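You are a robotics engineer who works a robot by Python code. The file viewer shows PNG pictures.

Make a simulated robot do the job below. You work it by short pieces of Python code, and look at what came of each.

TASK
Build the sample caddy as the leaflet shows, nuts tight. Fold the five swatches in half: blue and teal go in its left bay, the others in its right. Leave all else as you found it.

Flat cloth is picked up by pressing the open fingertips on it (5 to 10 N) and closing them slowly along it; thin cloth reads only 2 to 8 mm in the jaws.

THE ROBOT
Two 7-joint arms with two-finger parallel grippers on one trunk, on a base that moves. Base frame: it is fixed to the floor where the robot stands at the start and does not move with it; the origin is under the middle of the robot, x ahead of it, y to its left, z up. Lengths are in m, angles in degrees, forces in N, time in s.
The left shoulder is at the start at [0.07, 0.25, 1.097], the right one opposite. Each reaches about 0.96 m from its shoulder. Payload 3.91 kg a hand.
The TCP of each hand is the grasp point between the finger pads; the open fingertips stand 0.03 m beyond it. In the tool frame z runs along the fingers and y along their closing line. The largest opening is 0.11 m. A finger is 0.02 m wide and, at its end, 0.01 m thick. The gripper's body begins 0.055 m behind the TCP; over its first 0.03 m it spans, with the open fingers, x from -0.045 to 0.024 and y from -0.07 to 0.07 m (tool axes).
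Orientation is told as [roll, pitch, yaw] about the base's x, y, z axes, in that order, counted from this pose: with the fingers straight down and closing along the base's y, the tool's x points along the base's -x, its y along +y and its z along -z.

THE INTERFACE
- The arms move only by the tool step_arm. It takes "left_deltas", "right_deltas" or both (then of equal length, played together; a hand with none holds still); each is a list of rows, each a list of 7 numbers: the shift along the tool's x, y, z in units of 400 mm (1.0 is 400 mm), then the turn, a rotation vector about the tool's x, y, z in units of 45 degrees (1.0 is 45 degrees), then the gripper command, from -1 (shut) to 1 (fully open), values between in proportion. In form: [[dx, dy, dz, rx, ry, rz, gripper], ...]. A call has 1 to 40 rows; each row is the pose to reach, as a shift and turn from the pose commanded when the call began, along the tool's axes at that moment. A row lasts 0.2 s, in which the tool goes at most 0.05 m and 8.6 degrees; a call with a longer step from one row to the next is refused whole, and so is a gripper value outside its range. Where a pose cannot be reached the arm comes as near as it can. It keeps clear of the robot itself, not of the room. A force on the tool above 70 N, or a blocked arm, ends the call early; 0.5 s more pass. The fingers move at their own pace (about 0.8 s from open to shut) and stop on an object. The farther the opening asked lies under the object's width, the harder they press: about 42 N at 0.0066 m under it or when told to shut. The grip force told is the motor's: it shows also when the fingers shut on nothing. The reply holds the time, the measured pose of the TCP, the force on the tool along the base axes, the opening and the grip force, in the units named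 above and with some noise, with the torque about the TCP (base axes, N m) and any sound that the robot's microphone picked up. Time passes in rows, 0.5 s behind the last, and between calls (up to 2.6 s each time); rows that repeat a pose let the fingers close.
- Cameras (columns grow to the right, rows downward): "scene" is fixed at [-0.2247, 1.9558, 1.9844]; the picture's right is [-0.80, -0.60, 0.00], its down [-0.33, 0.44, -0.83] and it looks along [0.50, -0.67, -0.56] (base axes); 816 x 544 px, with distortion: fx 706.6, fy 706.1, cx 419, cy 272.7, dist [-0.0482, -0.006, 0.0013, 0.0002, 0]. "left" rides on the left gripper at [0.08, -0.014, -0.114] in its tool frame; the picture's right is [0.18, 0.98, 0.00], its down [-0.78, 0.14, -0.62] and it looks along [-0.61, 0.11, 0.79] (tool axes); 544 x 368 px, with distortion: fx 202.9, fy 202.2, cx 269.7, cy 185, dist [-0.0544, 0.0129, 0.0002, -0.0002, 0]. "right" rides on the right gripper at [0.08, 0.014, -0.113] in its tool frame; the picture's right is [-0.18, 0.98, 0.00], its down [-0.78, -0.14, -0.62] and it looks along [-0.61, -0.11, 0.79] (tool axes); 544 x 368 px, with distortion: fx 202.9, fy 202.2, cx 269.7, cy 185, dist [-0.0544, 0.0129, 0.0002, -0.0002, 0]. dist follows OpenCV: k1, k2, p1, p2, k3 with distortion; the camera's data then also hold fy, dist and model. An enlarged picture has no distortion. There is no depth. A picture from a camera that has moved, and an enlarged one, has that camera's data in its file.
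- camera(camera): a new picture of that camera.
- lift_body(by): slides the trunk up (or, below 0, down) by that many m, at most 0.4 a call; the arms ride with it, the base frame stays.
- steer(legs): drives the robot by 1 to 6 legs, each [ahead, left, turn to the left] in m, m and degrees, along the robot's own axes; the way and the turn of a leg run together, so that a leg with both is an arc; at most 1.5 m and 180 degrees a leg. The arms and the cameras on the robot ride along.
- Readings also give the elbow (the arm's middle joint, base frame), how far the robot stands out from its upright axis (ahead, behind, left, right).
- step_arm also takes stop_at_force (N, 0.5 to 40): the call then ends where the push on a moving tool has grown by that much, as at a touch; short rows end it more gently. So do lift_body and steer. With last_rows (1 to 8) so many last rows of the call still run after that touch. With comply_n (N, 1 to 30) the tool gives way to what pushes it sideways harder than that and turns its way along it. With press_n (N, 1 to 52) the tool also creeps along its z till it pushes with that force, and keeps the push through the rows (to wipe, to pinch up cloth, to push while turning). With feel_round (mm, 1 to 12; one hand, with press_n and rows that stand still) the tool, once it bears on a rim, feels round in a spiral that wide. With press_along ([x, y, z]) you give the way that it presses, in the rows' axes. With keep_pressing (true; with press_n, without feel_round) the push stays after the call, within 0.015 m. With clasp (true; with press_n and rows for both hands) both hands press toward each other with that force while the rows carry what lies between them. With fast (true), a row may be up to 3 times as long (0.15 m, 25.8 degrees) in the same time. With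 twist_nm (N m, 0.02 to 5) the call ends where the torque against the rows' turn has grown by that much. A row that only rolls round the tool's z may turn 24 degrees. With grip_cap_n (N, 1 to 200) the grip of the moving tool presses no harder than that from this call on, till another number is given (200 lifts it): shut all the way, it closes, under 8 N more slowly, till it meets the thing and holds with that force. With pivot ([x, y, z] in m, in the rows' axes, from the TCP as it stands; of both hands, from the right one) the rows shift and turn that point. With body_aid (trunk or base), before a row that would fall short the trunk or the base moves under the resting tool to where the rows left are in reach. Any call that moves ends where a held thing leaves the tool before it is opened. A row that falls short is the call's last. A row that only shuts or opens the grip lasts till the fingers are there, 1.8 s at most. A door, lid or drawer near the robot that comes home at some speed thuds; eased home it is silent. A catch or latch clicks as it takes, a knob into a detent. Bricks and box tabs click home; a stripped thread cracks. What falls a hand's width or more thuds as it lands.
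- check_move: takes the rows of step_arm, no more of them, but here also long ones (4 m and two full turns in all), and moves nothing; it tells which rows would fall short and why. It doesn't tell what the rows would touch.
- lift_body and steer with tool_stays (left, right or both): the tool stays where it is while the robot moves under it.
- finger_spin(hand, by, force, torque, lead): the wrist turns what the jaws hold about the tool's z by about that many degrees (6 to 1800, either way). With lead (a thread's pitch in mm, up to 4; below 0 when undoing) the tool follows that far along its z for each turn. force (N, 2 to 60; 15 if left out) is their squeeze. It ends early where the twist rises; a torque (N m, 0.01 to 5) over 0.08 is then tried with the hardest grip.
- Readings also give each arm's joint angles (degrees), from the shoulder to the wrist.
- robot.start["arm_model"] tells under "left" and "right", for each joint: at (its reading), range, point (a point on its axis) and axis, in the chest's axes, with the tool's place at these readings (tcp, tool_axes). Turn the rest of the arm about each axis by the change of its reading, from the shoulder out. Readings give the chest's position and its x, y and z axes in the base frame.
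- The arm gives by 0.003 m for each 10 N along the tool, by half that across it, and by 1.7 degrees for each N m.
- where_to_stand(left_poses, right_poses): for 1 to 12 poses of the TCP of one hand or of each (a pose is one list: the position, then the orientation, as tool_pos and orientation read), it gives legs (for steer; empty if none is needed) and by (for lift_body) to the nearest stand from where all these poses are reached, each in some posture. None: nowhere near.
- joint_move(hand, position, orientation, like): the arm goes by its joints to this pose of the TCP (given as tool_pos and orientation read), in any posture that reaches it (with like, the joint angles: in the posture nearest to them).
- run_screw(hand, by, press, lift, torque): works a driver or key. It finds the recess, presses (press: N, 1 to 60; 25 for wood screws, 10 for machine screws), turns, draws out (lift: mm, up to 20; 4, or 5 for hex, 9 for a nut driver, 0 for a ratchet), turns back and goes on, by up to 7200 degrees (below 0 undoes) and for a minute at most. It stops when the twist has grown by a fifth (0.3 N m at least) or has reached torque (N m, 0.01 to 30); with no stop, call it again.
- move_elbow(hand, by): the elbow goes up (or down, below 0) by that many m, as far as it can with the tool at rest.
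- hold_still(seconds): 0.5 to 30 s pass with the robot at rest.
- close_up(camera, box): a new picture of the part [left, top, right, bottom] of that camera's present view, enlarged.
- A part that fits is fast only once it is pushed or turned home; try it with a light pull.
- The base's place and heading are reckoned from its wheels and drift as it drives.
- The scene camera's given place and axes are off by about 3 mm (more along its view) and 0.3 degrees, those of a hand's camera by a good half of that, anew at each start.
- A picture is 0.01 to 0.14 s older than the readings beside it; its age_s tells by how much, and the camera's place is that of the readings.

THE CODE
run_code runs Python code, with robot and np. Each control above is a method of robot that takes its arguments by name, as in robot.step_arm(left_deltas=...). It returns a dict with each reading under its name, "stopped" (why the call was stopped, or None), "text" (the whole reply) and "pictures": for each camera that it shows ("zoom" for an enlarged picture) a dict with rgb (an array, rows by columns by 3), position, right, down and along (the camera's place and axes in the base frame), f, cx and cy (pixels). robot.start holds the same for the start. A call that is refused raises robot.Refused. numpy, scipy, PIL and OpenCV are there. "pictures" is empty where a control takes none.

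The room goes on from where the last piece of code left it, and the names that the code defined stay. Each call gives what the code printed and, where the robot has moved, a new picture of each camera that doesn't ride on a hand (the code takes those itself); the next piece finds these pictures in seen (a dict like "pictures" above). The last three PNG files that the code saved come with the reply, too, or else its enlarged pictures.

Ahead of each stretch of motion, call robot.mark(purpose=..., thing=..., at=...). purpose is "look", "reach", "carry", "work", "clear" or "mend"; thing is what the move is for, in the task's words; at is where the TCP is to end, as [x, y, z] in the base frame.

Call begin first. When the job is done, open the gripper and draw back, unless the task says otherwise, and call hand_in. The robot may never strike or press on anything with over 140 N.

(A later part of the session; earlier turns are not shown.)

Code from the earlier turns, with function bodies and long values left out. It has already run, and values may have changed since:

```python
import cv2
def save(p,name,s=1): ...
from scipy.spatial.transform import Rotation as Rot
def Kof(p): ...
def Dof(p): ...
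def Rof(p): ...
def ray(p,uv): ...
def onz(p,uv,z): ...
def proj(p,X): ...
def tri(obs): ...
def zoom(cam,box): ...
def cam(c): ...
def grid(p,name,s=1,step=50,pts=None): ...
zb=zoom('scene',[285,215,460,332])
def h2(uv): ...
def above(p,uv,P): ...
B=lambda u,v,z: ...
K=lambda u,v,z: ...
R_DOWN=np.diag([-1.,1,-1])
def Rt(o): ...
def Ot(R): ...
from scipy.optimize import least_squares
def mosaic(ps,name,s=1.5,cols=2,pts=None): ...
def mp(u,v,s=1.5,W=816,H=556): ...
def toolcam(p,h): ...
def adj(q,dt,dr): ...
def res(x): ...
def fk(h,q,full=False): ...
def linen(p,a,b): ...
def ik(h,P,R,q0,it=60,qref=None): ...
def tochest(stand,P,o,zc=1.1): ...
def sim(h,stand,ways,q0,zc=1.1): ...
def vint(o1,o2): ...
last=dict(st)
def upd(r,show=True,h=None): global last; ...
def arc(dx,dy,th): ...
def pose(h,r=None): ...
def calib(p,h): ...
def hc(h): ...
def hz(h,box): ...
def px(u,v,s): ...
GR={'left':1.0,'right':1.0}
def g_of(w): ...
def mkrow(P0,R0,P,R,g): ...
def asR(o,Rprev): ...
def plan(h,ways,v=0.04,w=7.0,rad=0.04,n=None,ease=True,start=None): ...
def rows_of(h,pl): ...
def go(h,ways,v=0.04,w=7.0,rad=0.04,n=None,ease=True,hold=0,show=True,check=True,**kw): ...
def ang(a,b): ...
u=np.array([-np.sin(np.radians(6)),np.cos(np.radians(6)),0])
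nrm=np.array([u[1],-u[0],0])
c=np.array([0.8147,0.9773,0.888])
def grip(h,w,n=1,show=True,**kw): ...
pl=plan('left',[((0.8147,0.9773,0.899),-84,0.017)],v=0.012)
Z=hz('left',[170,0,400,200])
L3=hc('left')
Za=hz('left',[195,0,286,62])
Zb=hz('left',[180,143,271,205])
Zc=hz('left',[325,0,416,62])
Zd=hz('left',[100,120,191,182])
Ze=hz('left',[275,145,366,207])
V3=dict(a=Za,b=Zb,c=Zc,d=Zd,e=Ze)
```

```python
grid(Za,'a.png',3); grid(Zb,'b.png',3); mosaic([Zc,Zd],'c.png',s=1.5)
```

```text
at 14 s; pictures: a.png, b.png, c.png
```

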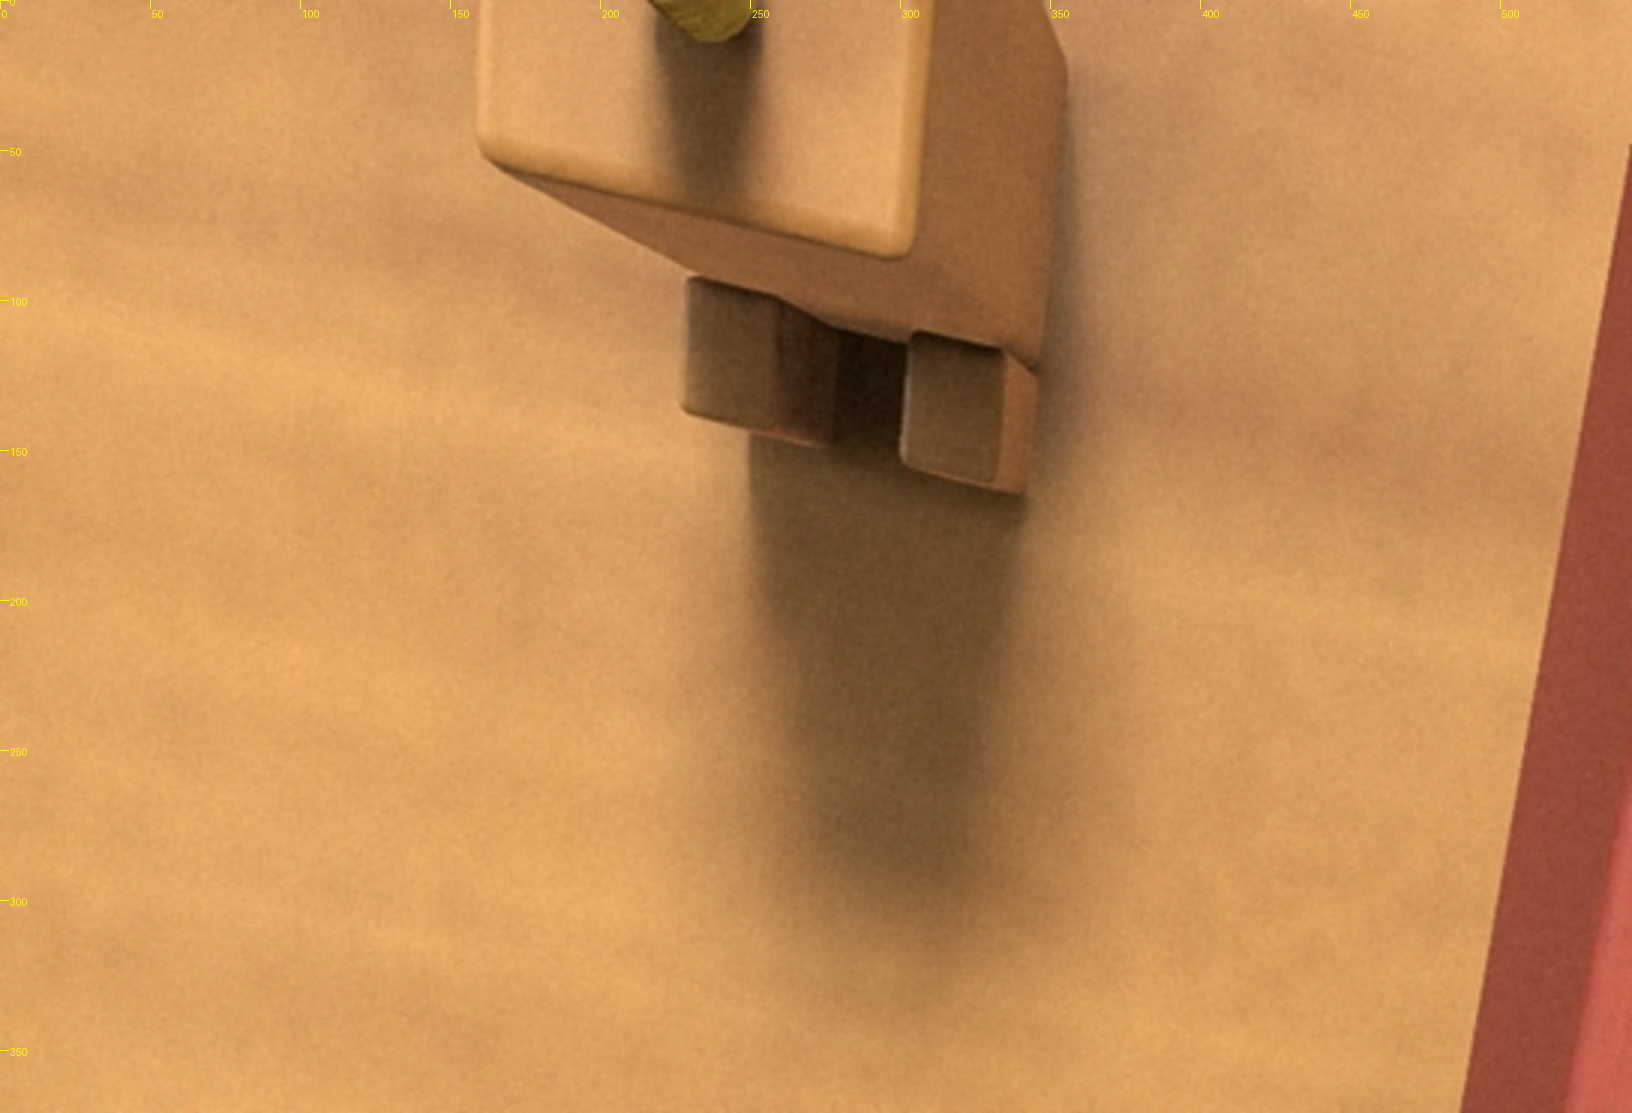

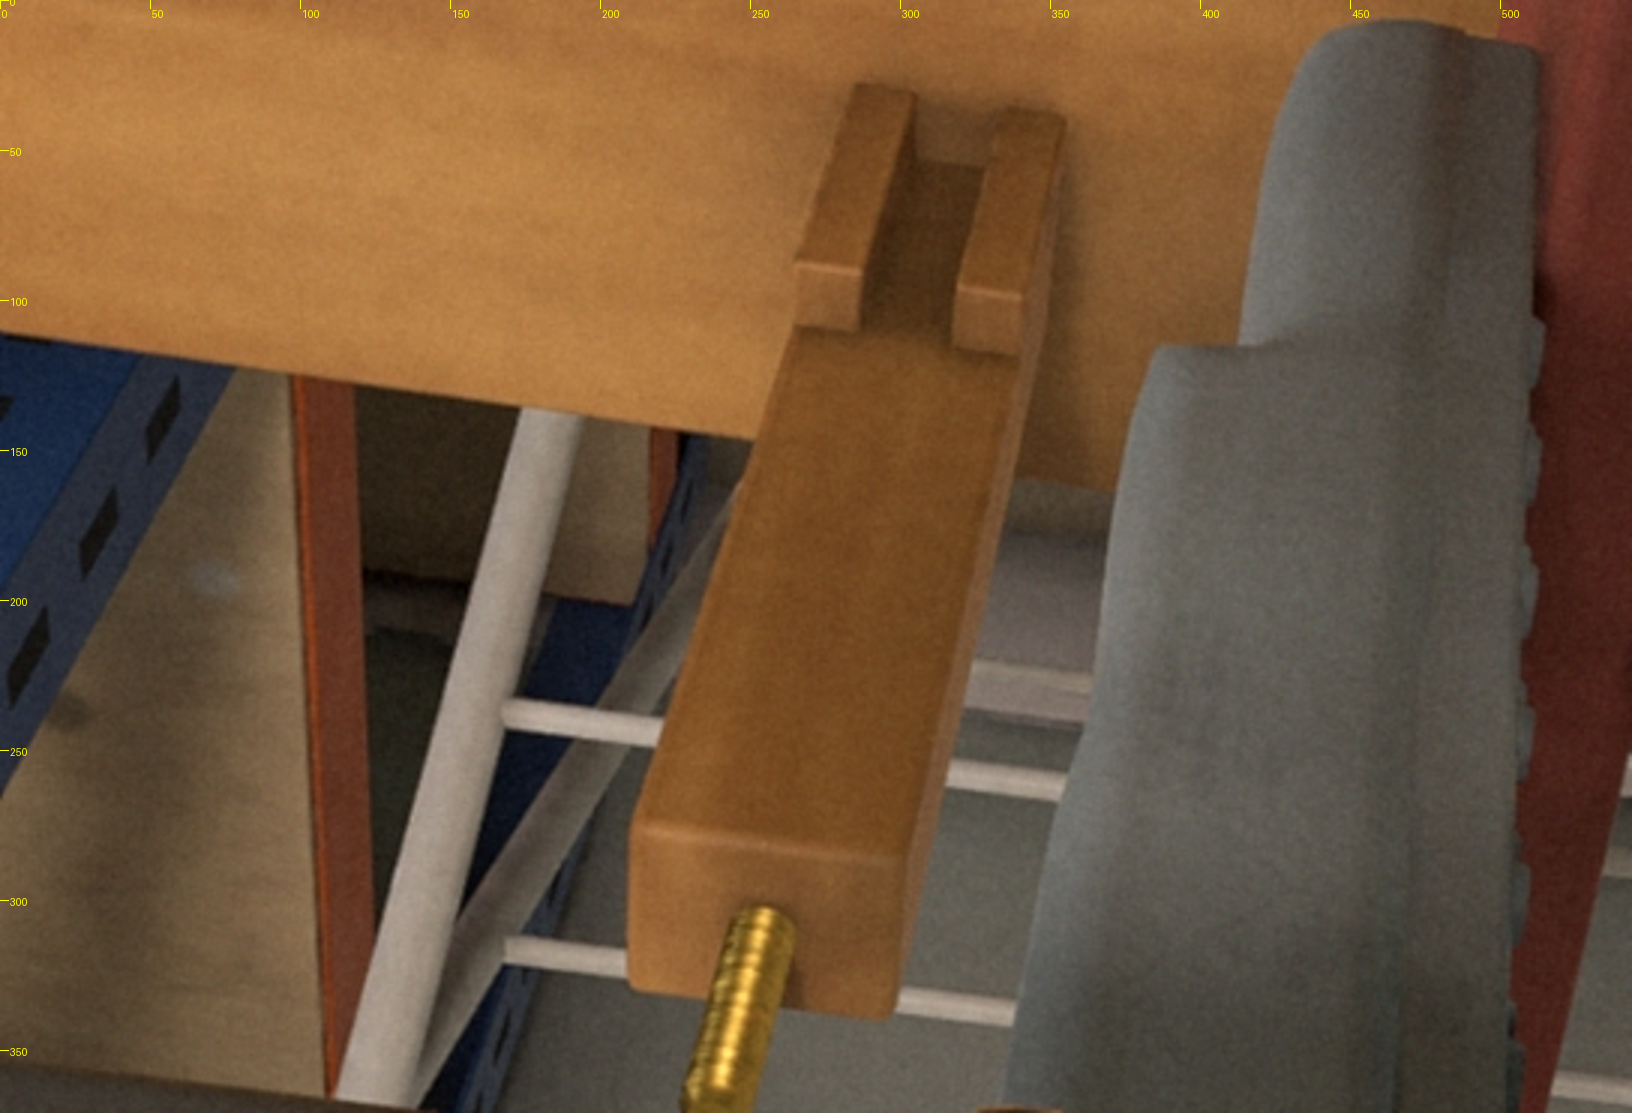

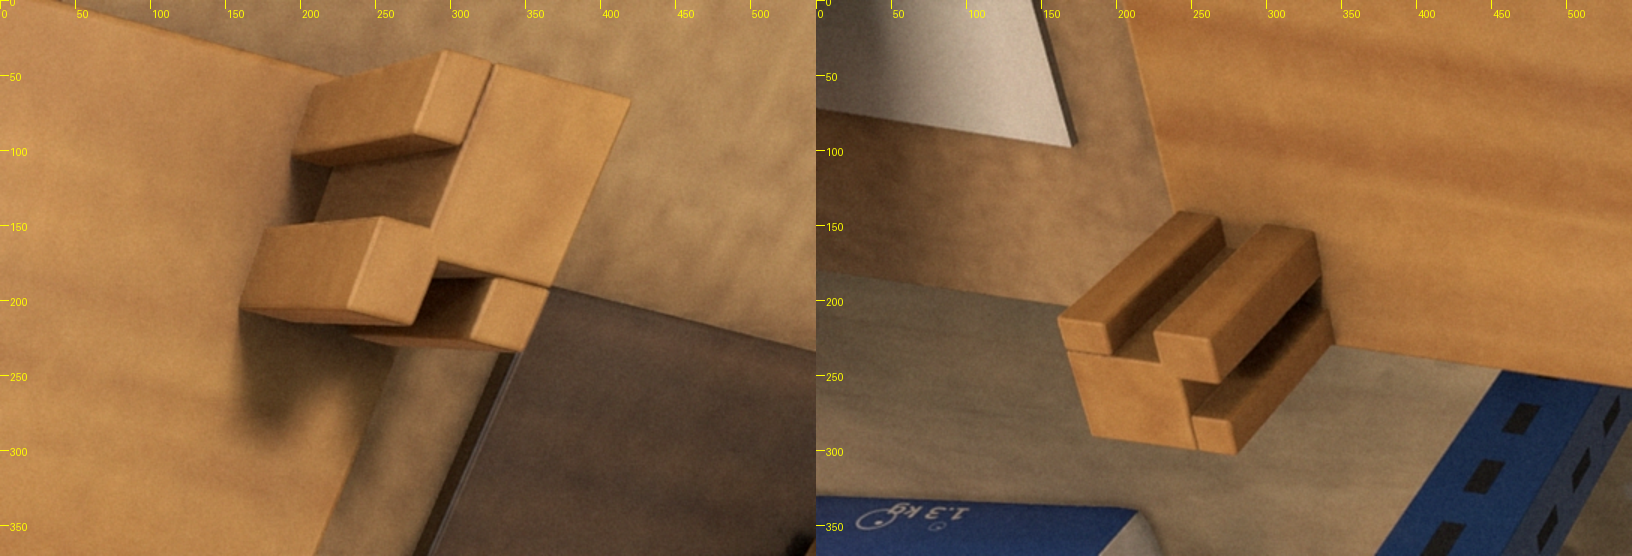

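```python
names=['A','B','pw','pb','s0','s1','hp','T','td','tw','ht','gd','gh','sw','hs']
d0=dict(A=.149,B=.184,pw=.029,pb=.021,s0=.009,s1=.019,hp=.05,T=.108,td=.02,tw=.012,ht=.12,gd=.008,gh=.04,sw=.005,hs=.146)
m3=lambda u,v: px(u,v,3); m2=lambda u,v: px(u,v,2)
OH=[(Za,m3,[((478,160),'-T,-tw,ht'),((912,262),'-T,tw,ht'),((681,412),'-T+gd,-tw,gh'),((777,432),'-T+gd,-sw,gh'),((900,463),'-T+gd,sw,gh'),((1000,486),'-T+gd,tw,gh'),((687,275),'-T,-tw,gh'),((778,296),'-T,-sw,gh'),((909,329),'-T,sw,gh'),((1004,348),'-T,tw,gh'),((1025,495),'-T+gd,tw,0')]),
(Zb,m3,[((855,83),'T-gd,-tw,0'),((917,92),'T-gd,-sw,0'),((1004,106),'T-gd,sw,0'),((1067,115),'T-gd,tw,0'),((795,262),'T-gd,-tw,gh'),((862,269),'T-gd,-sw,gh'),((958,286),'T-gd,sw,gh'),((1023,293),'T-gd,tw,gh'),((794,325),'T,-tw,gh'),((858,332),'T,-sw,gh'),((951,346),'T,sw,gh'),((1018,355),'T,tw,gh'),((632,822),'T,-tw,ht'),((905,860),'T,tw,ht'),((627,988),'T+td,-tw,ht'),((892,1021),'T+td,tw,ht')]),
(Zc,mp,[((631,97),'-A,B,hp'),((443,50),'-A,B-pw,hp'),((413,133),'-A+s0,B-pw,hp'),((461,145),'-A+s0,B-pb,hp'),((382,216),'-A+s1,B-pw,hp'),((346,308),'-A+pw,B-pw,hp'),((412,325),'-A+pw,B-s1,hp'),((439,259),'-A+pb,B-s1,hp'),((496,277),'-A+pb,B-s0,hp'),((470,339),'-A+pw,B-s0,hp'),((523,353),'-A+pw,B,hp'),((239,308),'-A+pw,B-pw,0'),((316,86),'-A,B-pw,0')]),
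(Zd,mp,[((1092,436),'A,-B,hp'),((1058,319),'A-pw,-B,hp'),((1107,323),'A-pw,-B+s0,hp'),((1154,331),'A-pw,-B+s1,hp'),((1211,337),'A-pw,-B+pw,hp'),((1221,383),'A-s1,-B+pw,hp'),((1229,420),'A-s0,-B+pw,hp'),((1238,455),'A,-B+pw,hp'),((1178,211),'A-pw,-B,0'),((1315,232),'A-pw,-B+pw,0'),((1336,344),'A,-B+pw,0')]),
(Ze,m3,[((779,889),'A,B,hp'),((862,687),'A-pw,B,hp'),((782,678),'A-pw,B-s0,hp'),((703,665),'A-pw,B-s1,hp'),((607,652),'A-pw,B-pw,hp'),((578,731),'A-s1,B-pw,hp'),((551,797),'A-s0,B-pw,hp'),((529,856),'A,B-pw,hp'),((541,408),'A-pw,B-pw,0'),((778,443),'A-pw,B,0')])]
OS=[(zb,m2,[((897,868),'-A,B,hp'),((900,1008),'-A,B,0'),((810,840),'-A+pw,B,hp'),((955,818),'-A,B-pw,hp'),((1534,288),'-A,-B,hp'),((1486,322),'-A,-B+pw,hp'),((1409,298),'-A+pw,-B+pw,hp'),((77,560),'A,B,hp'),((153,587),'A-pw,B,hp'),((214,541),'A-pw,B-pw,hp'),((775,47),'A,-B,hp'),((724,81),'A,-B+pw,hp'),((845,70),'A-pw,-B,hp'),((795,100),'A-pw,-B+pw,hp'),((800,233),'A-pw,-B+pw,0'),((1159,689),'-T-td,tw,0'),((1156,357),'-T-td,tw,ht'),((1101,339),'-T,tw,ht'),((1196,320),'-T-td,-tw,ht'),((512,141),'T,tw,ht'),((464,124),'T+td,tw,ht'),((557,111),'T,-tw,ht'),((553,476),'T-gd,tw,0'),((598,444),'T-gd,-tw,0'),((1148,257),'-T-td/2,0,hs'),((506,50),'T+td/2,0,hs')])]
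def Tof(x): return np.array(x[:3]),Rot.from_euler('xyz',x[3:6],degrees=True).as_matrix()
def rs(O,x,d):
    t,R=Tof(x); out=[]
    for p,f,l in O:
        X=np.array([eval(e,{},d) for uv,e in l],float)@R.T+t
        out+=list((proj(p,X)-np.array([f(*uv) for uv,e in l])).ravel())
    return out
def res(x):
    d=dict(zip(names,x[12:]))
    return rs(OH,x[:6],d)+rs(OS,x[6:12],d)+[(x[2]-.838)/.002,(x[8]-.8365)/.004,x[3]/.5,x[4]/.5,x[9]/.3,x[10]/.3]
s=least_squares(res,np.r_[.895,.66,.838,0,0,6,.906,.665,.836,0,0,5.5,[d0[n] for n in names]],x_scale=np.r_[[1e-3]*3,[.1]*3,[1e-3]*3,[.1]*3,[1e-3]*len(names)])
D=dict(zip(names,s.x[12:])); print(s.x[:6],s.x[6:12]); print({k:round(v*1000,1) for k,v in D.items()}); print('rms',np.sqrt(np.mean(s.fun**2)),np.abs(s.fun).max())
CH=s.x[:6].copy(); CS=s.x[6:12].copy()
```

```text
[ 0.8915  0.6657  0.8382 -0.5104  0.1814  6.1731] [ 0.9066  0.6647  0.8362 -0.0484 -0.2381  5.5409]
{'A': np.float64(148.8), 'B': np.float64(183.9), 'pw': np.float64(29.6), 'pb': np.float64(21.8), 's0': np.float64(9.1), 's1': np.float64(18.5), 'hp': np.float64(49.0), 'T': np.float64(108.1), 'td': np.float64(19.6), 'tw': np.float64(11.7), 'ht': np.float64(120.9), 'gd': np.float64(7.9), 'gh': np.float64(38.9), 'sw': np.float64(4.8), 'hs': np.float64(145.6)}
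rms 0.7615300942435114 2.5715721584394373
at 14 s; pictures: none, as the robot has not moved
```

```python
def cpt(x,X): t,R=Tof(x); return np.array(X,float)@R.T+t
def cad_pts():
    d=D; L=[]
    for sx in (-1,1):
        for sy in (-1,1):
            for z in (0,d['hp']):
                for a,b in ((0,0),(d['pw'],0),(0,d['pw']),(d['pw'],d['pw'])): L.append([sx*(d['A']-a),sy*(d['B']-b),z])
            L+= [[sx*d['T'],sy*d['tw'],d['ht']],[sx*(d['T']-d['gd']),sy*d['tw'],d['gh']],[sx*(d['T']-d['gd']),sy*d['tw'],0]]
    for sy in (-1,1):
        for x in (-.1,-.05,0,.05,.1): L.append([x,sy*d['B'],0])
    return np.array(L)
robot.mark(purpose='carry',thing='red divider panel',at=[0.892,0.664,0.91])
r=go('left',[((0.888,0.668,1.075),[-.4,.15,6.17]),((0.892,0.664,1.037),[-.4,.15,6.17])],v=0.025,rad=0.02)
L4=hz('left',[60,0,460,270]); grid(L4,'a.png',3,pts=cpt(CH,cad_pts()))
zs=zoom('scene',[300,190,450,300]); grid(zs,'b.png',2)
```

```text
left pos [0.892, 0.6639, 1.0374] ori [-0.3, 0.1, 6.2] F [0.1, -0.1, -0.5] M [0.02, 0.02, 0.0] gap 0.0068 gf 42.0 q [-33.9, 128.1, 23.9, 86.3, 122.8, -77.4, 56.7] elb [0.643, 0.937, 1.2981]
t 15.7 stopped None {"left joints allow a turn about the tool's z of": [230.0, -130.0]}
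at 16 s; pictures: scene, a.png, b.png
```

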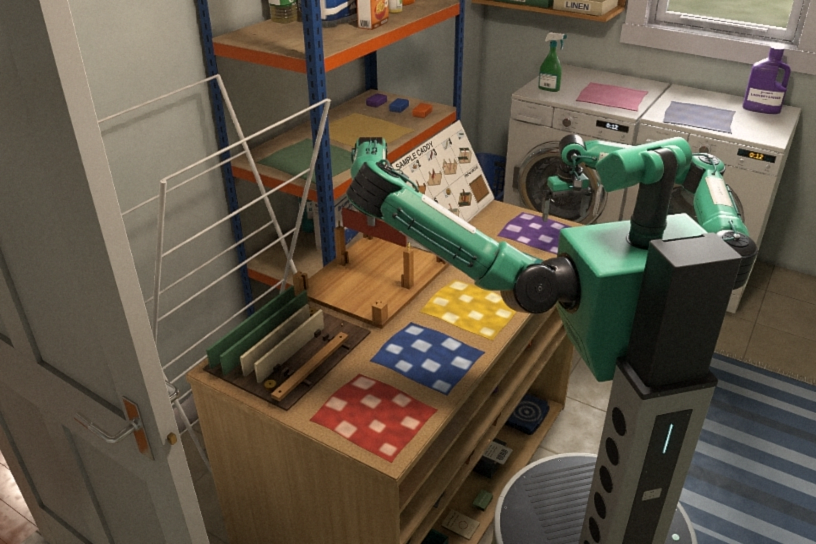

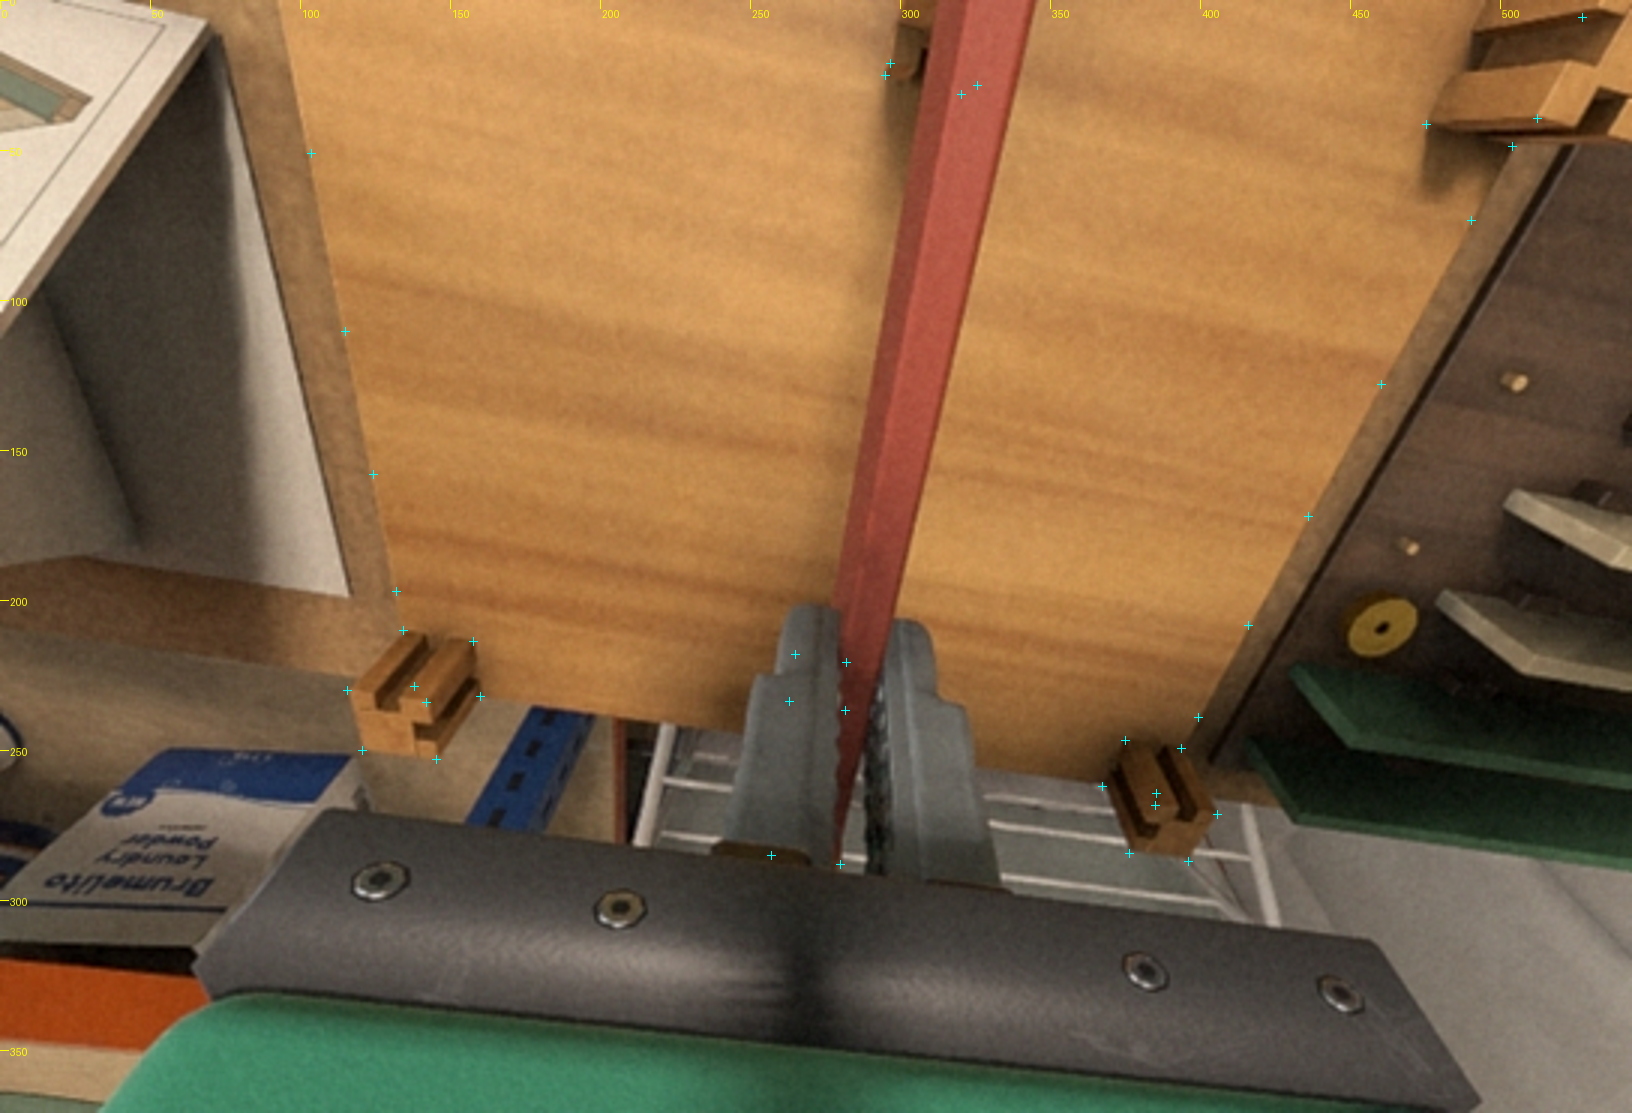

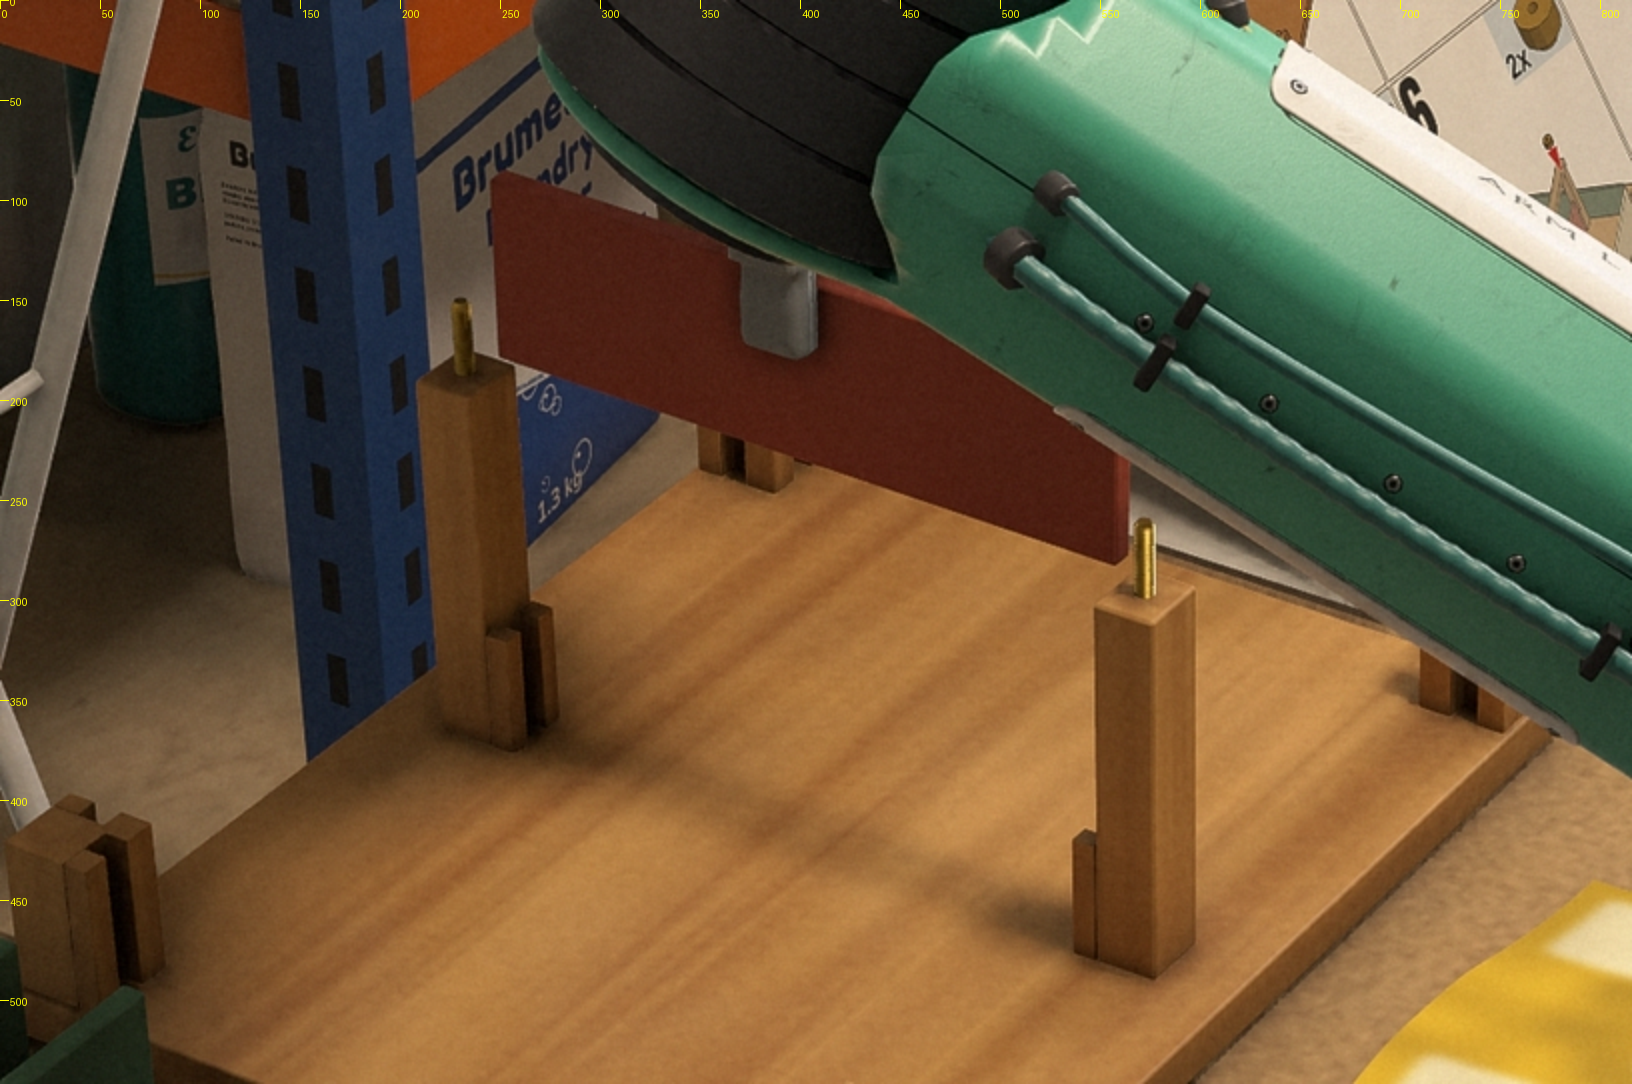

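```python
from scipy.ndimage import map_coordinates, gaussian_filter
def box(x0,x1,y0,y1,z0,z1): return np.array([[min(x0,x1),min(y0,y1),min(z0,z1)],[max(x0,x1),max(y0,y1),max(z0,z1)]],float)
def cad_boxes():
    d=D; A,B,pw,pb,s0,s1,hp=[d[k] for k in ('A','B','pw','pb','s0','s1','hp')]; L=[box(-A,A,-B,B,-.016,0)]
    for sx in (-1,1):
        for sy in (-1,1):
            f=lambda a0,a1,b0,b1: box(sx*(A-a0),sx*(A-a1),sy*(B-b0),sy*(B-b1),0,hp)
            L+=[f(0,pb,0,s1),f(0,s1,s1,pb),f(0,s0,pb,pw),f(pb,pw,0,s0),f(s1,pw,s1,pw)]
            L.append(box(sx*d['T'],sx*(d['T']-d['gd']),sy*d['sw'],sy*d['tw'],0,d['gh']))
        L.append(box(sx*d['T'],sx*(d['T']+d['td']),-d['tw'],d['tw'],0,d['ht']))
    return L
def box_edges(b):
    E=[]
    for ax in range(3):
        o=[k for k in range(3) if k!=ax]
        for i in (0,1):
            for j in (0,1):
                p=np.zeros(3);p[o[0]]=b[i][o[0]];p[o[1]]=b[j][o[1]];q=p.copy();p[ax]=b[0][ax];q[ax]=b[1][ax];E.append((p,q))
    return E
def blocked(o,X,boxes,shr=3e-4):
    d=X-o; d=np.where(np.abs(d)<1e-12,1e-12,d); out=np.zeros(len(X),bool)
    for b in boxes:
        t0=(b[0]+shr-o)/d; t1=(b[1]-shr-o)/d
        tn=np.minimum(t0,t1).max(1); tf=np.maximum(t0,t1).min(1)
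        out|=(tn<tf)&(tn<1)&(tf>0)
    return out
def grip_boxes(gap):
    g=gap/2; return [box(-.05,.026,-.074,.074,-.1,-.053),box(-.013,.013,g-.002,g+.021,-.06,.032),box(-.013,.013,-g+.002,-g-.021,-.06,.032)]
def edgefit(pics,boxes,x0,occ=(),extra=(),prior=(.004,.004,.002,.4,.4,1.),search=(10,5,3),draw=None,step=0.003,thr=4):
    """occ: list of (P,R,boxes) occluders in the world; extra: occluders in the object's frame"""
    X=[];Dd=[]
    for b in boxes:
        for p,q in box_edges(b):
            L=np.linalg.norm(q-p); n=max(1,int(min(L/step,30)))
            if L<0.005: continue
            for t in (np.arange(n)+.5)/n: X.append(p+(q-p)*t);Dd.append((q-p)/L)
    X=np.array(X);Dd=np.array(Dd); x=np.array(x0,float)
    # drop points on flat joints: need a convex or concave edge
    allb=list(boxes)+list(extra)
    def inside(Y): 
        m=np.zeros(len(Y),bool)
        for b in allb: m|=np.all((Y>b[0])&(Y<b[1]),1)
        return m
    a=np.roll(Dd,1,1);b_=np.roll(Dd,2,1); cnt=sum(inside(X+4e-4*(i*a+j*b_)).astype(int) for i in (-1,1) for j in (-1,1))
    k=(cnt==1)|(cnt==3); X=X[k];Dd=Dd[k]
    imgs=[gaussian_filter(p['rgb'].astype(float),(1,1,0)) for p in pics]
    for S in search:
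        t,R=Tof(x); M=[]
        for p,im in zip(pics,imgs):
            o=np.array(p['position']); W=X@R.T+t
            v=~blocked(R.T@(o-t),X,allb)&((W-o)@np.array(p['along'])>0.02)
            for Pq,Rq,bs in occ: v&=~blocked(Rq.T@(o-Pq),(W-Pq)@Rq,bs,0)
            if not v.any(): continue
            idx=np.where(v)[0]; uv=proj(p,W[idx]); uv2=proj(p,W[idx]+1e-4*Dd[idx]@R.T)
            H,Wd=im.shape[:2]; k=(uv[:,0]>3)&(uv[:,0]<Wd-4)&(uv[:,1]>3)&(uv[:,1]<H-4)
            idx,uv,uv2=idx[k],uv[k],uv2[k]
            if len(idx)==0: continue
            tg=uv2-uv; tg/=np.linalg.norm(tg,axis=1)[:,None]+1e-12; nn=np.c_[-tg[:,1],tg[:,0]]
            ss=np.arange(-S-.5,S+.51,.25); prof=0
            for dt in (-1.5,0,1.5):
                Q=uv[:,None]+nn[:,None]*ss[None,:,None]+tg[:,None]*dt
                prof=prof+np.stack([map_coordinates(im[...,c],[Q[...,1],Q[...,0]],order=1,mode='nearest') for c in range(3)],-1)/3
            g=np.linalg.norm(prof[:,4:]-prof[:,:-4],axis=2); sc=ss[2:-2]
            j=(g*np.exp(-.5*(sc/S)**2)).argmax(1); gm=g[np.arange(len(j)),j]
            k=(gm>thr)&(j>0)&(j<len(sc)-1)
            M.append((p,idx[k],uv[k]+nn[k]*sc[j[k]][:,None],nn[k],np.minimum(gm[k]/15,1)**.5))
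        def res(y):
            t,R=Tof(y); r=[((proj(p,X[i]@R.T+t)-q)*n).sum(1)*w for p,i,q,n,w in M if len(i)]
            return np.concatenate(r+[(y-x0)/np.array(prior)])
        s=least_squares(res,x,loss='cauchy',f_scale=1.0,x_scale=[1e-3]*3+[.1]*3); x=s.x
    print('fit',x,'n',len(s.fun)-6,'med',np.median(np.abs(s.fun)).round(2))
    if draw:
        t,R=Tof(x); out=[]
        for p,i,q,n,w in M:
            im=p['rgb'].copy().astype(np.uint8)
            if len(i):
              for u_,v_ in proj(p,X[i]@R.T+t): cv2.circle(im,(int(round(u_)),int(round(v_))),0,(0,255,255),-1)
            out.append(dict(p,rgb=im))
        mosaic(out[:4],draw)
    return x
def tiles(h,pts,zf=5):
    p=cam(h); p=calib(p,h) if h!='scene' else p; H,W=p['rgb'].shape[:2]; out=[]
    for u_,v_ in proj(p,pts):
        if not(-30<u_<W+30 and -25<v_<H+25): continue
        w_,h_=W/zf,H/zf; l=np.clip(u_-w_/2,0,W-w_); t=np.clip(v_-h_/2,0,H-h_)
        b=[int(l),int(t),int(l+w_),int(t+h_)]; out.append(hz(h,b) if h!='scene' else zoom(h,b))
    return out
def occ_hand(h,held=()):
    P,R=pose(h); return [(P,R,grip_boxes(last[h+'_finger_gap'])+list(held))]
def panel_box(L,top=0.0116): return box(-L/2-.002,L/2+.002,-.006,.006,top-.002,top+.062)
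CB=cad_boxes()
key=[[sx*.135,sy*.17,.02] for sx in (1,-1) for sy in (1,-1)]+[[0,.184,0],[0,-.184,0],[-.1,0,.02]]
T4=tiles('left',cpt(CH,key)); print(len(T4))
CH4=edgefit(T4,CB,CH,occ=occ_hand('left',[panel_box(.214)]),draw='a.png')
CH3=edgefit(list(V3.values()),CB,CH,occ=[(np.array([0.8684,0.715,1.0894]),Rt([0,0,6.2]),grip_boxes(.0068)+[panel_box(.214)])])
CS2=edgefit([zb],CB,CS,prior=(.004,.004,.0003,.3,.3,1))
def incad(x,P): t,R=Tof(x); return R.T@(np.array(P)-t)
def onplane(p,uv,x,ax,val):
    t,R=Tof(x); o,d=ray(p,uv); o=R.T@(o-t); d=R.T@d; return o+d*(val-o[ax])/d[ax]
P,R=pose('left'); pc=incad(CH4,P+R@np.array([0,0,.0716])); print('panel bottom centre in caddy frame',pc)
for uv in ((498,356),(1116,566),(491,179)): print(onplane(zs,m2(*uv),CS2,1,pc[1]+.004))
```

```text
6
fit [ 0.8914  0.6661  0.8379 -0.5108  0.2151  6.2691] n 590 med 0.31
fit [ 0.8916  0.6656  0.8382 -0.5225  0.0662  6.1545] n 712 med 0.31
fit [ 0.9055  0.6661  0.8368  0.0203 -0.2055  5.5222] n 1015 med 0.27
panel bottom centre in caddy frame [-0.0003 -0.0037  0.1278]
[0.1053 0.0003 0.1308]
[-0.1087  0.0003  0.128 ]
[0.1036 0.0003 0.1901]
at 16 s; pictures: a.png
```

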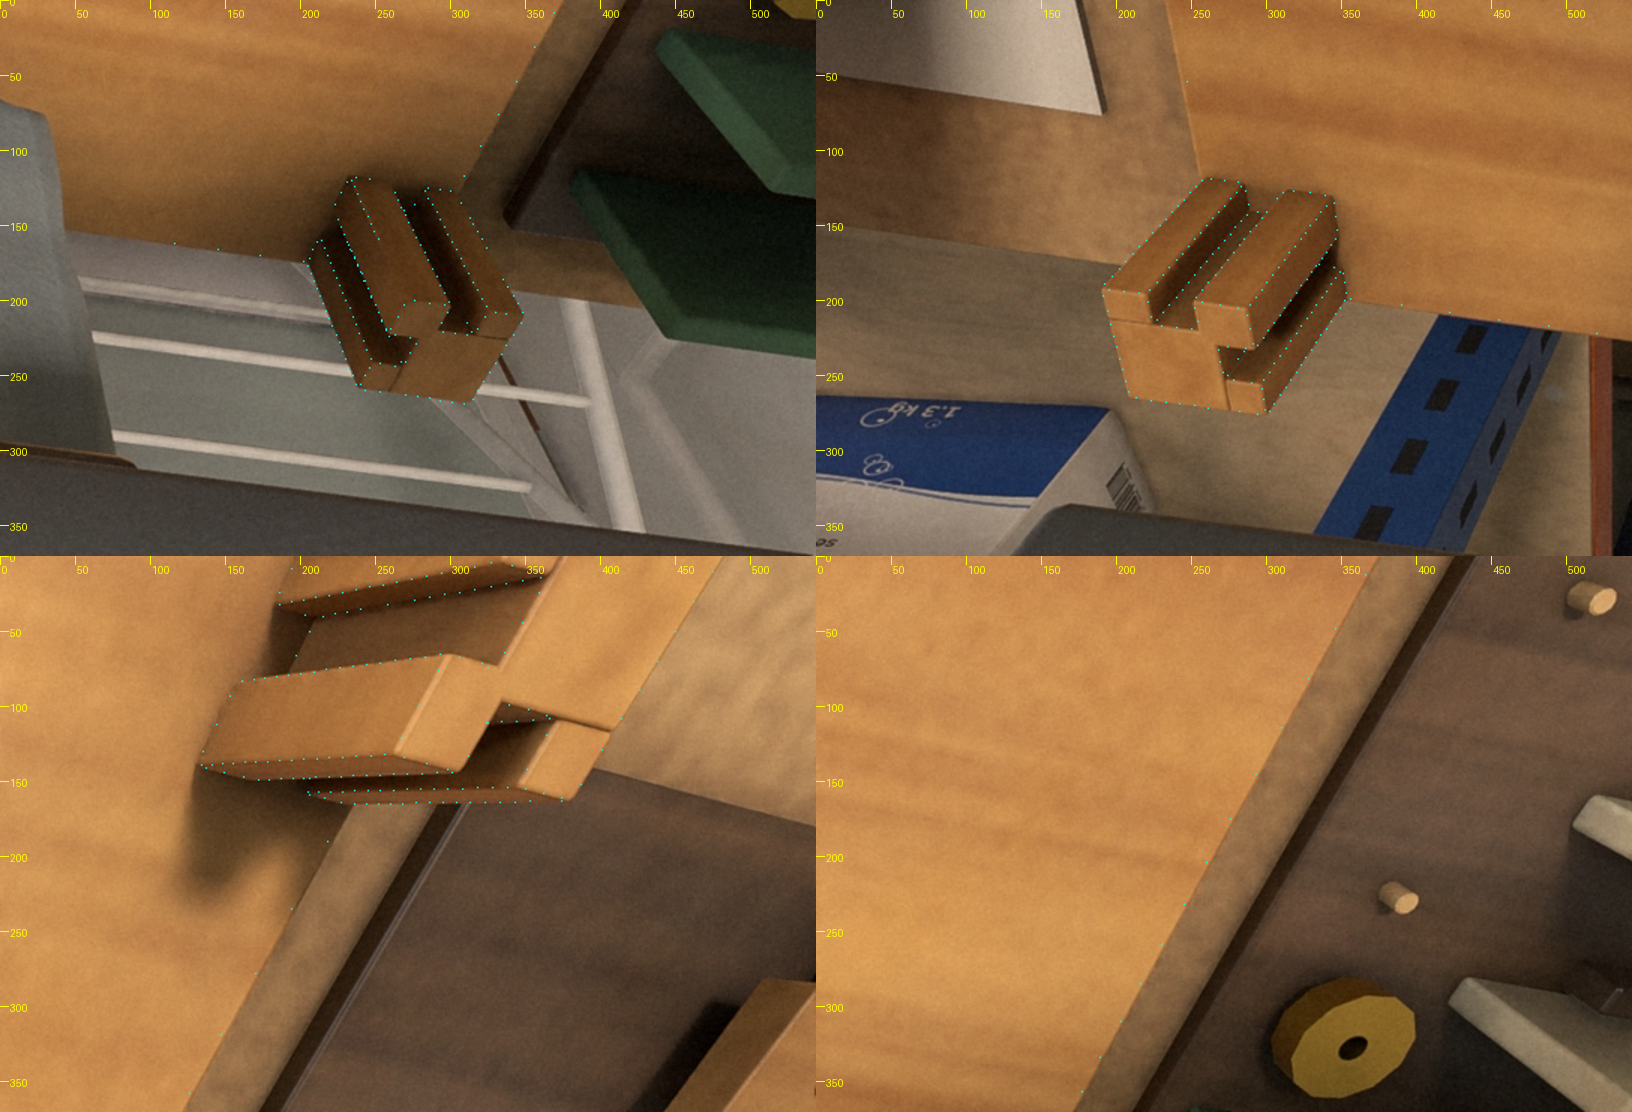

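```python
def compose(x,y):
    t,R=Tof(x); t2,R2=Tof(y); return np.r_[t+R@t2,Rot.from_matrix(R@R2).as_euler('xyz',degrees=True)]
def rel(x,y):
    t,R=Tof(x); t2,R2=Tof(y); return np.r_[R.T@(t2-t),Rot.from_matrix(R.T@R2).as_euler('xyz',degrees=True)]
zs1=zoom('scene',[310,190,446,281])
CS3=edgefit([zb,zs1],CB,CS,prior=(.004,.004,.0001,.3,.3,1))
grid(zs1,'a.png',2,pts=cpt(CS3,[[x,y-.0037,z+.1278] for x in (-.107,.107) for y in (-.004,.004) for z in (0,.06)]))
```

```text
fit [ 0.9054  0.6662  0.8368  0.0241 -0.2104  5.5149] n 1442 med 0.26
at 16 s; pictures: a.png
```

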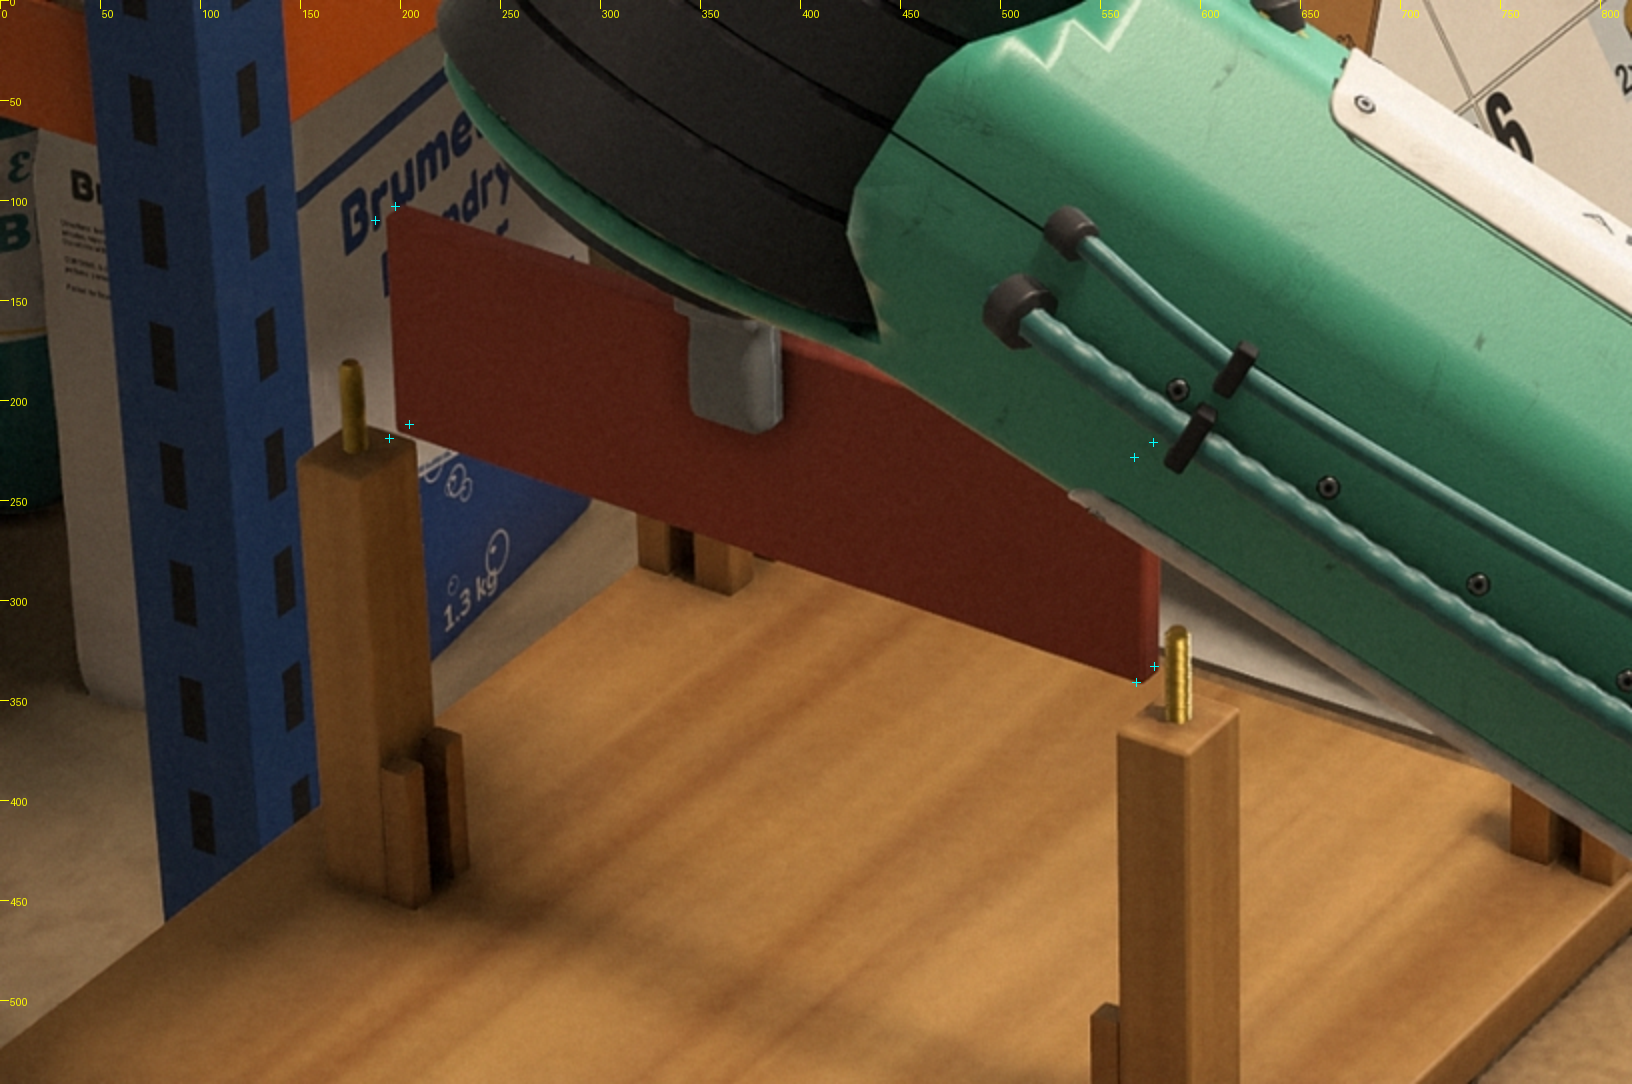

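```python
P,R=pose('left'); tx=np.r_[P,Rot.from_matrix(R@R_DOWN.T).as_euler('xyz',degrees=True)]   # level frame at the TCP, x ahead
pan0=compose(tx,[0,0,-.0716,0,0,0])
PB=[box(-.107,.107,-.0038,.0038,0,.06)]
Tp=tiles('left',[P+R@np.array([x,0,.012]) for x in (.075,.05,.025)])
pf=edgefit(Tp,PB,pan0,occ=occ_hand('left'),prior=(.0005,.002,.0005,.5,.3,1),draw='a.png',step=.001)
print('panel in caddy',rel(CH4,pf),'in tool',rel(tx,pf))
y0=rel(CH4,pf)
ps=edgefit([zs1],PB,compose(CS3,y0),prior=(.003,.0001,.003,.05,1,.02),search=(6,3,2),draw='b.png',step=.001); print(rel(CS3,ps))
```

```text
fit [ 0.8919  0.6636  0.9664 -0.2986  0.1645  6.3757] n 53 med 0.15
panel in caddy [-0.0003 -0.0036  0.1284  0.2118 -0.0516  0.1062] in tool [ 0.      0.0001 -0.071   0.0011  0.0636  0.1761]
fit [ 0.9035  0.6624  0.9656  0.2225 -0.4471  5.2125] n 135 med 0.28
[-0.0018 -0.0035  0.1288  0.1973 -0.2368 -0.3023]
at 16 s; pictures: a.png
```

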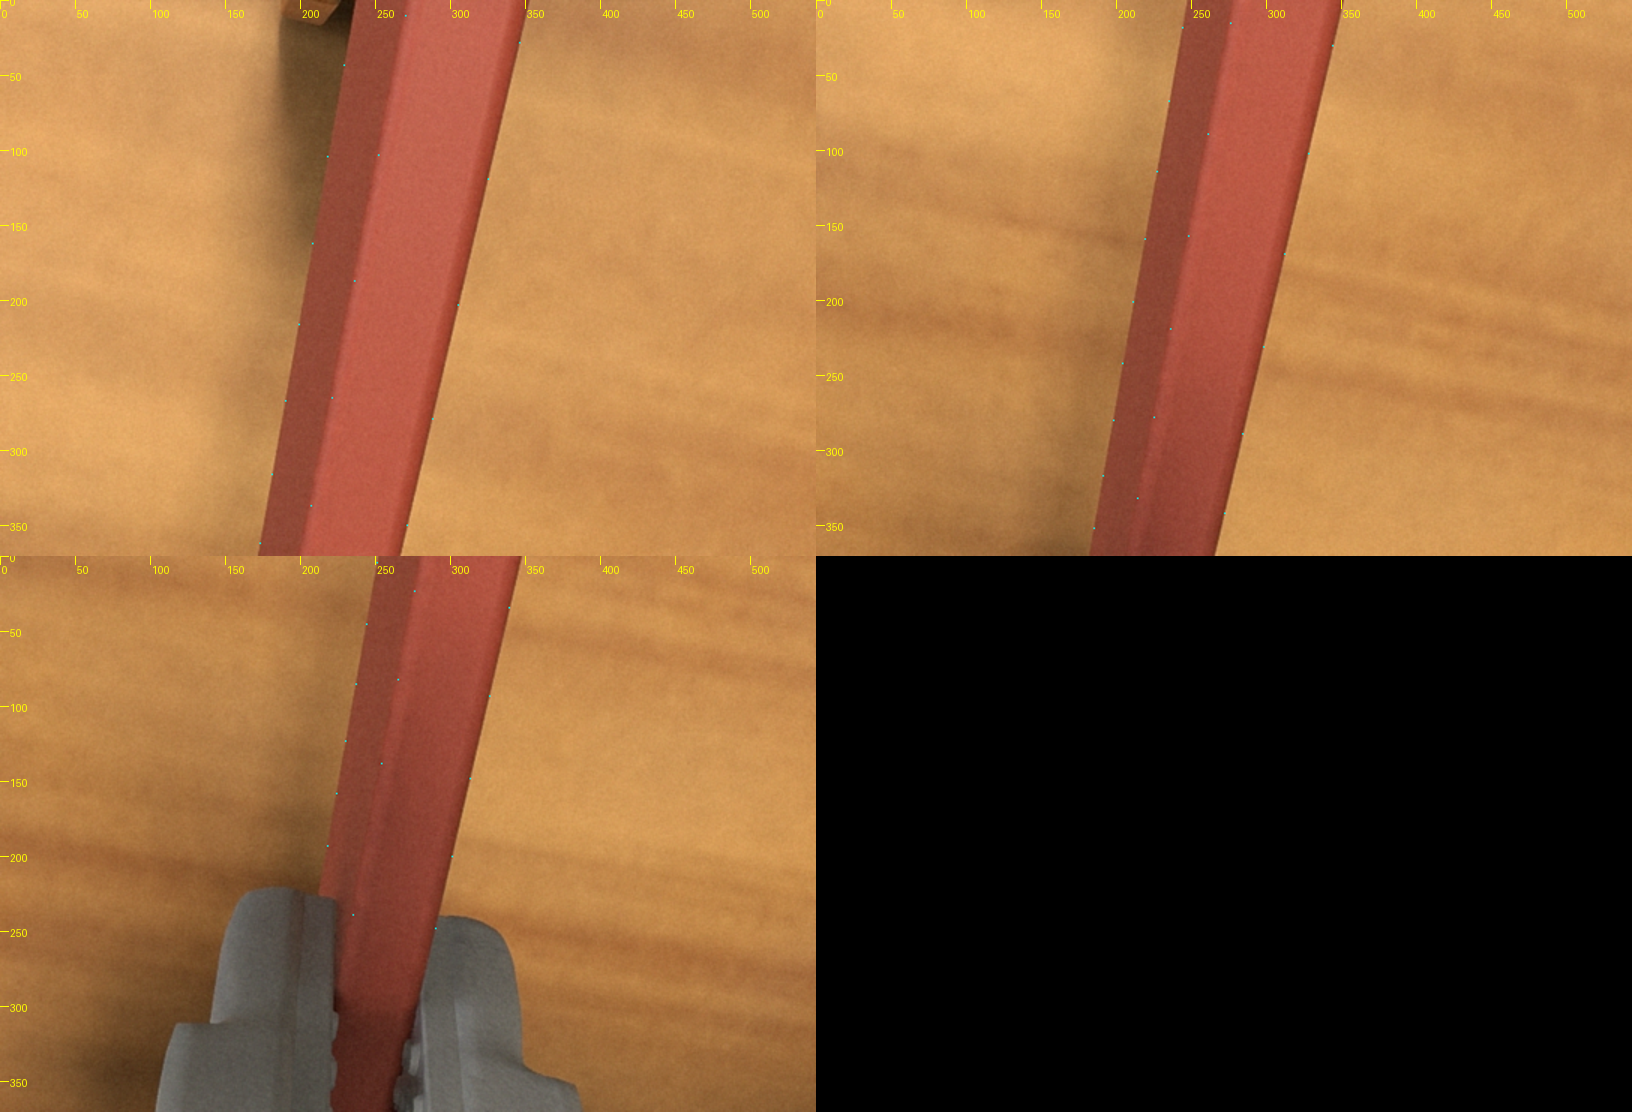

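```python
ex=np.array([np.cos(np.radians(6.2)),np.sin(np.radians(6.2)),0]); ey=np.array([-ex[1],ex[0],0]); ez=np.array([0,0,1.])
P,R=pose('left'); P1=P+ex*.0018+ey*.0038; o1=[-.5,.45,6.15]
pl=plan('left',[(P1-ez*.001,o1)],n=1)+plan('left',[((P1[0],P1[1],0.953),o1)],v=0.005,ease=False,start=(P1-ez*.001,Rt(o1)))
r=upd(robot.step_arm(left_deltas=rows_of('left',pl),stop_at_force=4),h='left')
zs1=zoom('scene',[310,205,446,296]); grid(zs1,'a.png',2)
```

```text
left pos [0.8947, 0.668, 0.9529] ori [-0.5, 0.6, 6.4] F [0.2, -0.1, -0.5] M [0.01, 0.02, 0.01] gap 0.0068 gf 42.4 q [-40.8, 126.0, 22.7, 88.5, 119.8, -68.8, 57.7] elb [0.6611, 0.9341, 1.2691]
t 19.6 stopped None {"left joints allow a turn about the tool's z of": [230.0, -130.0]}
at 20 s; pictures: scene, a.png
```

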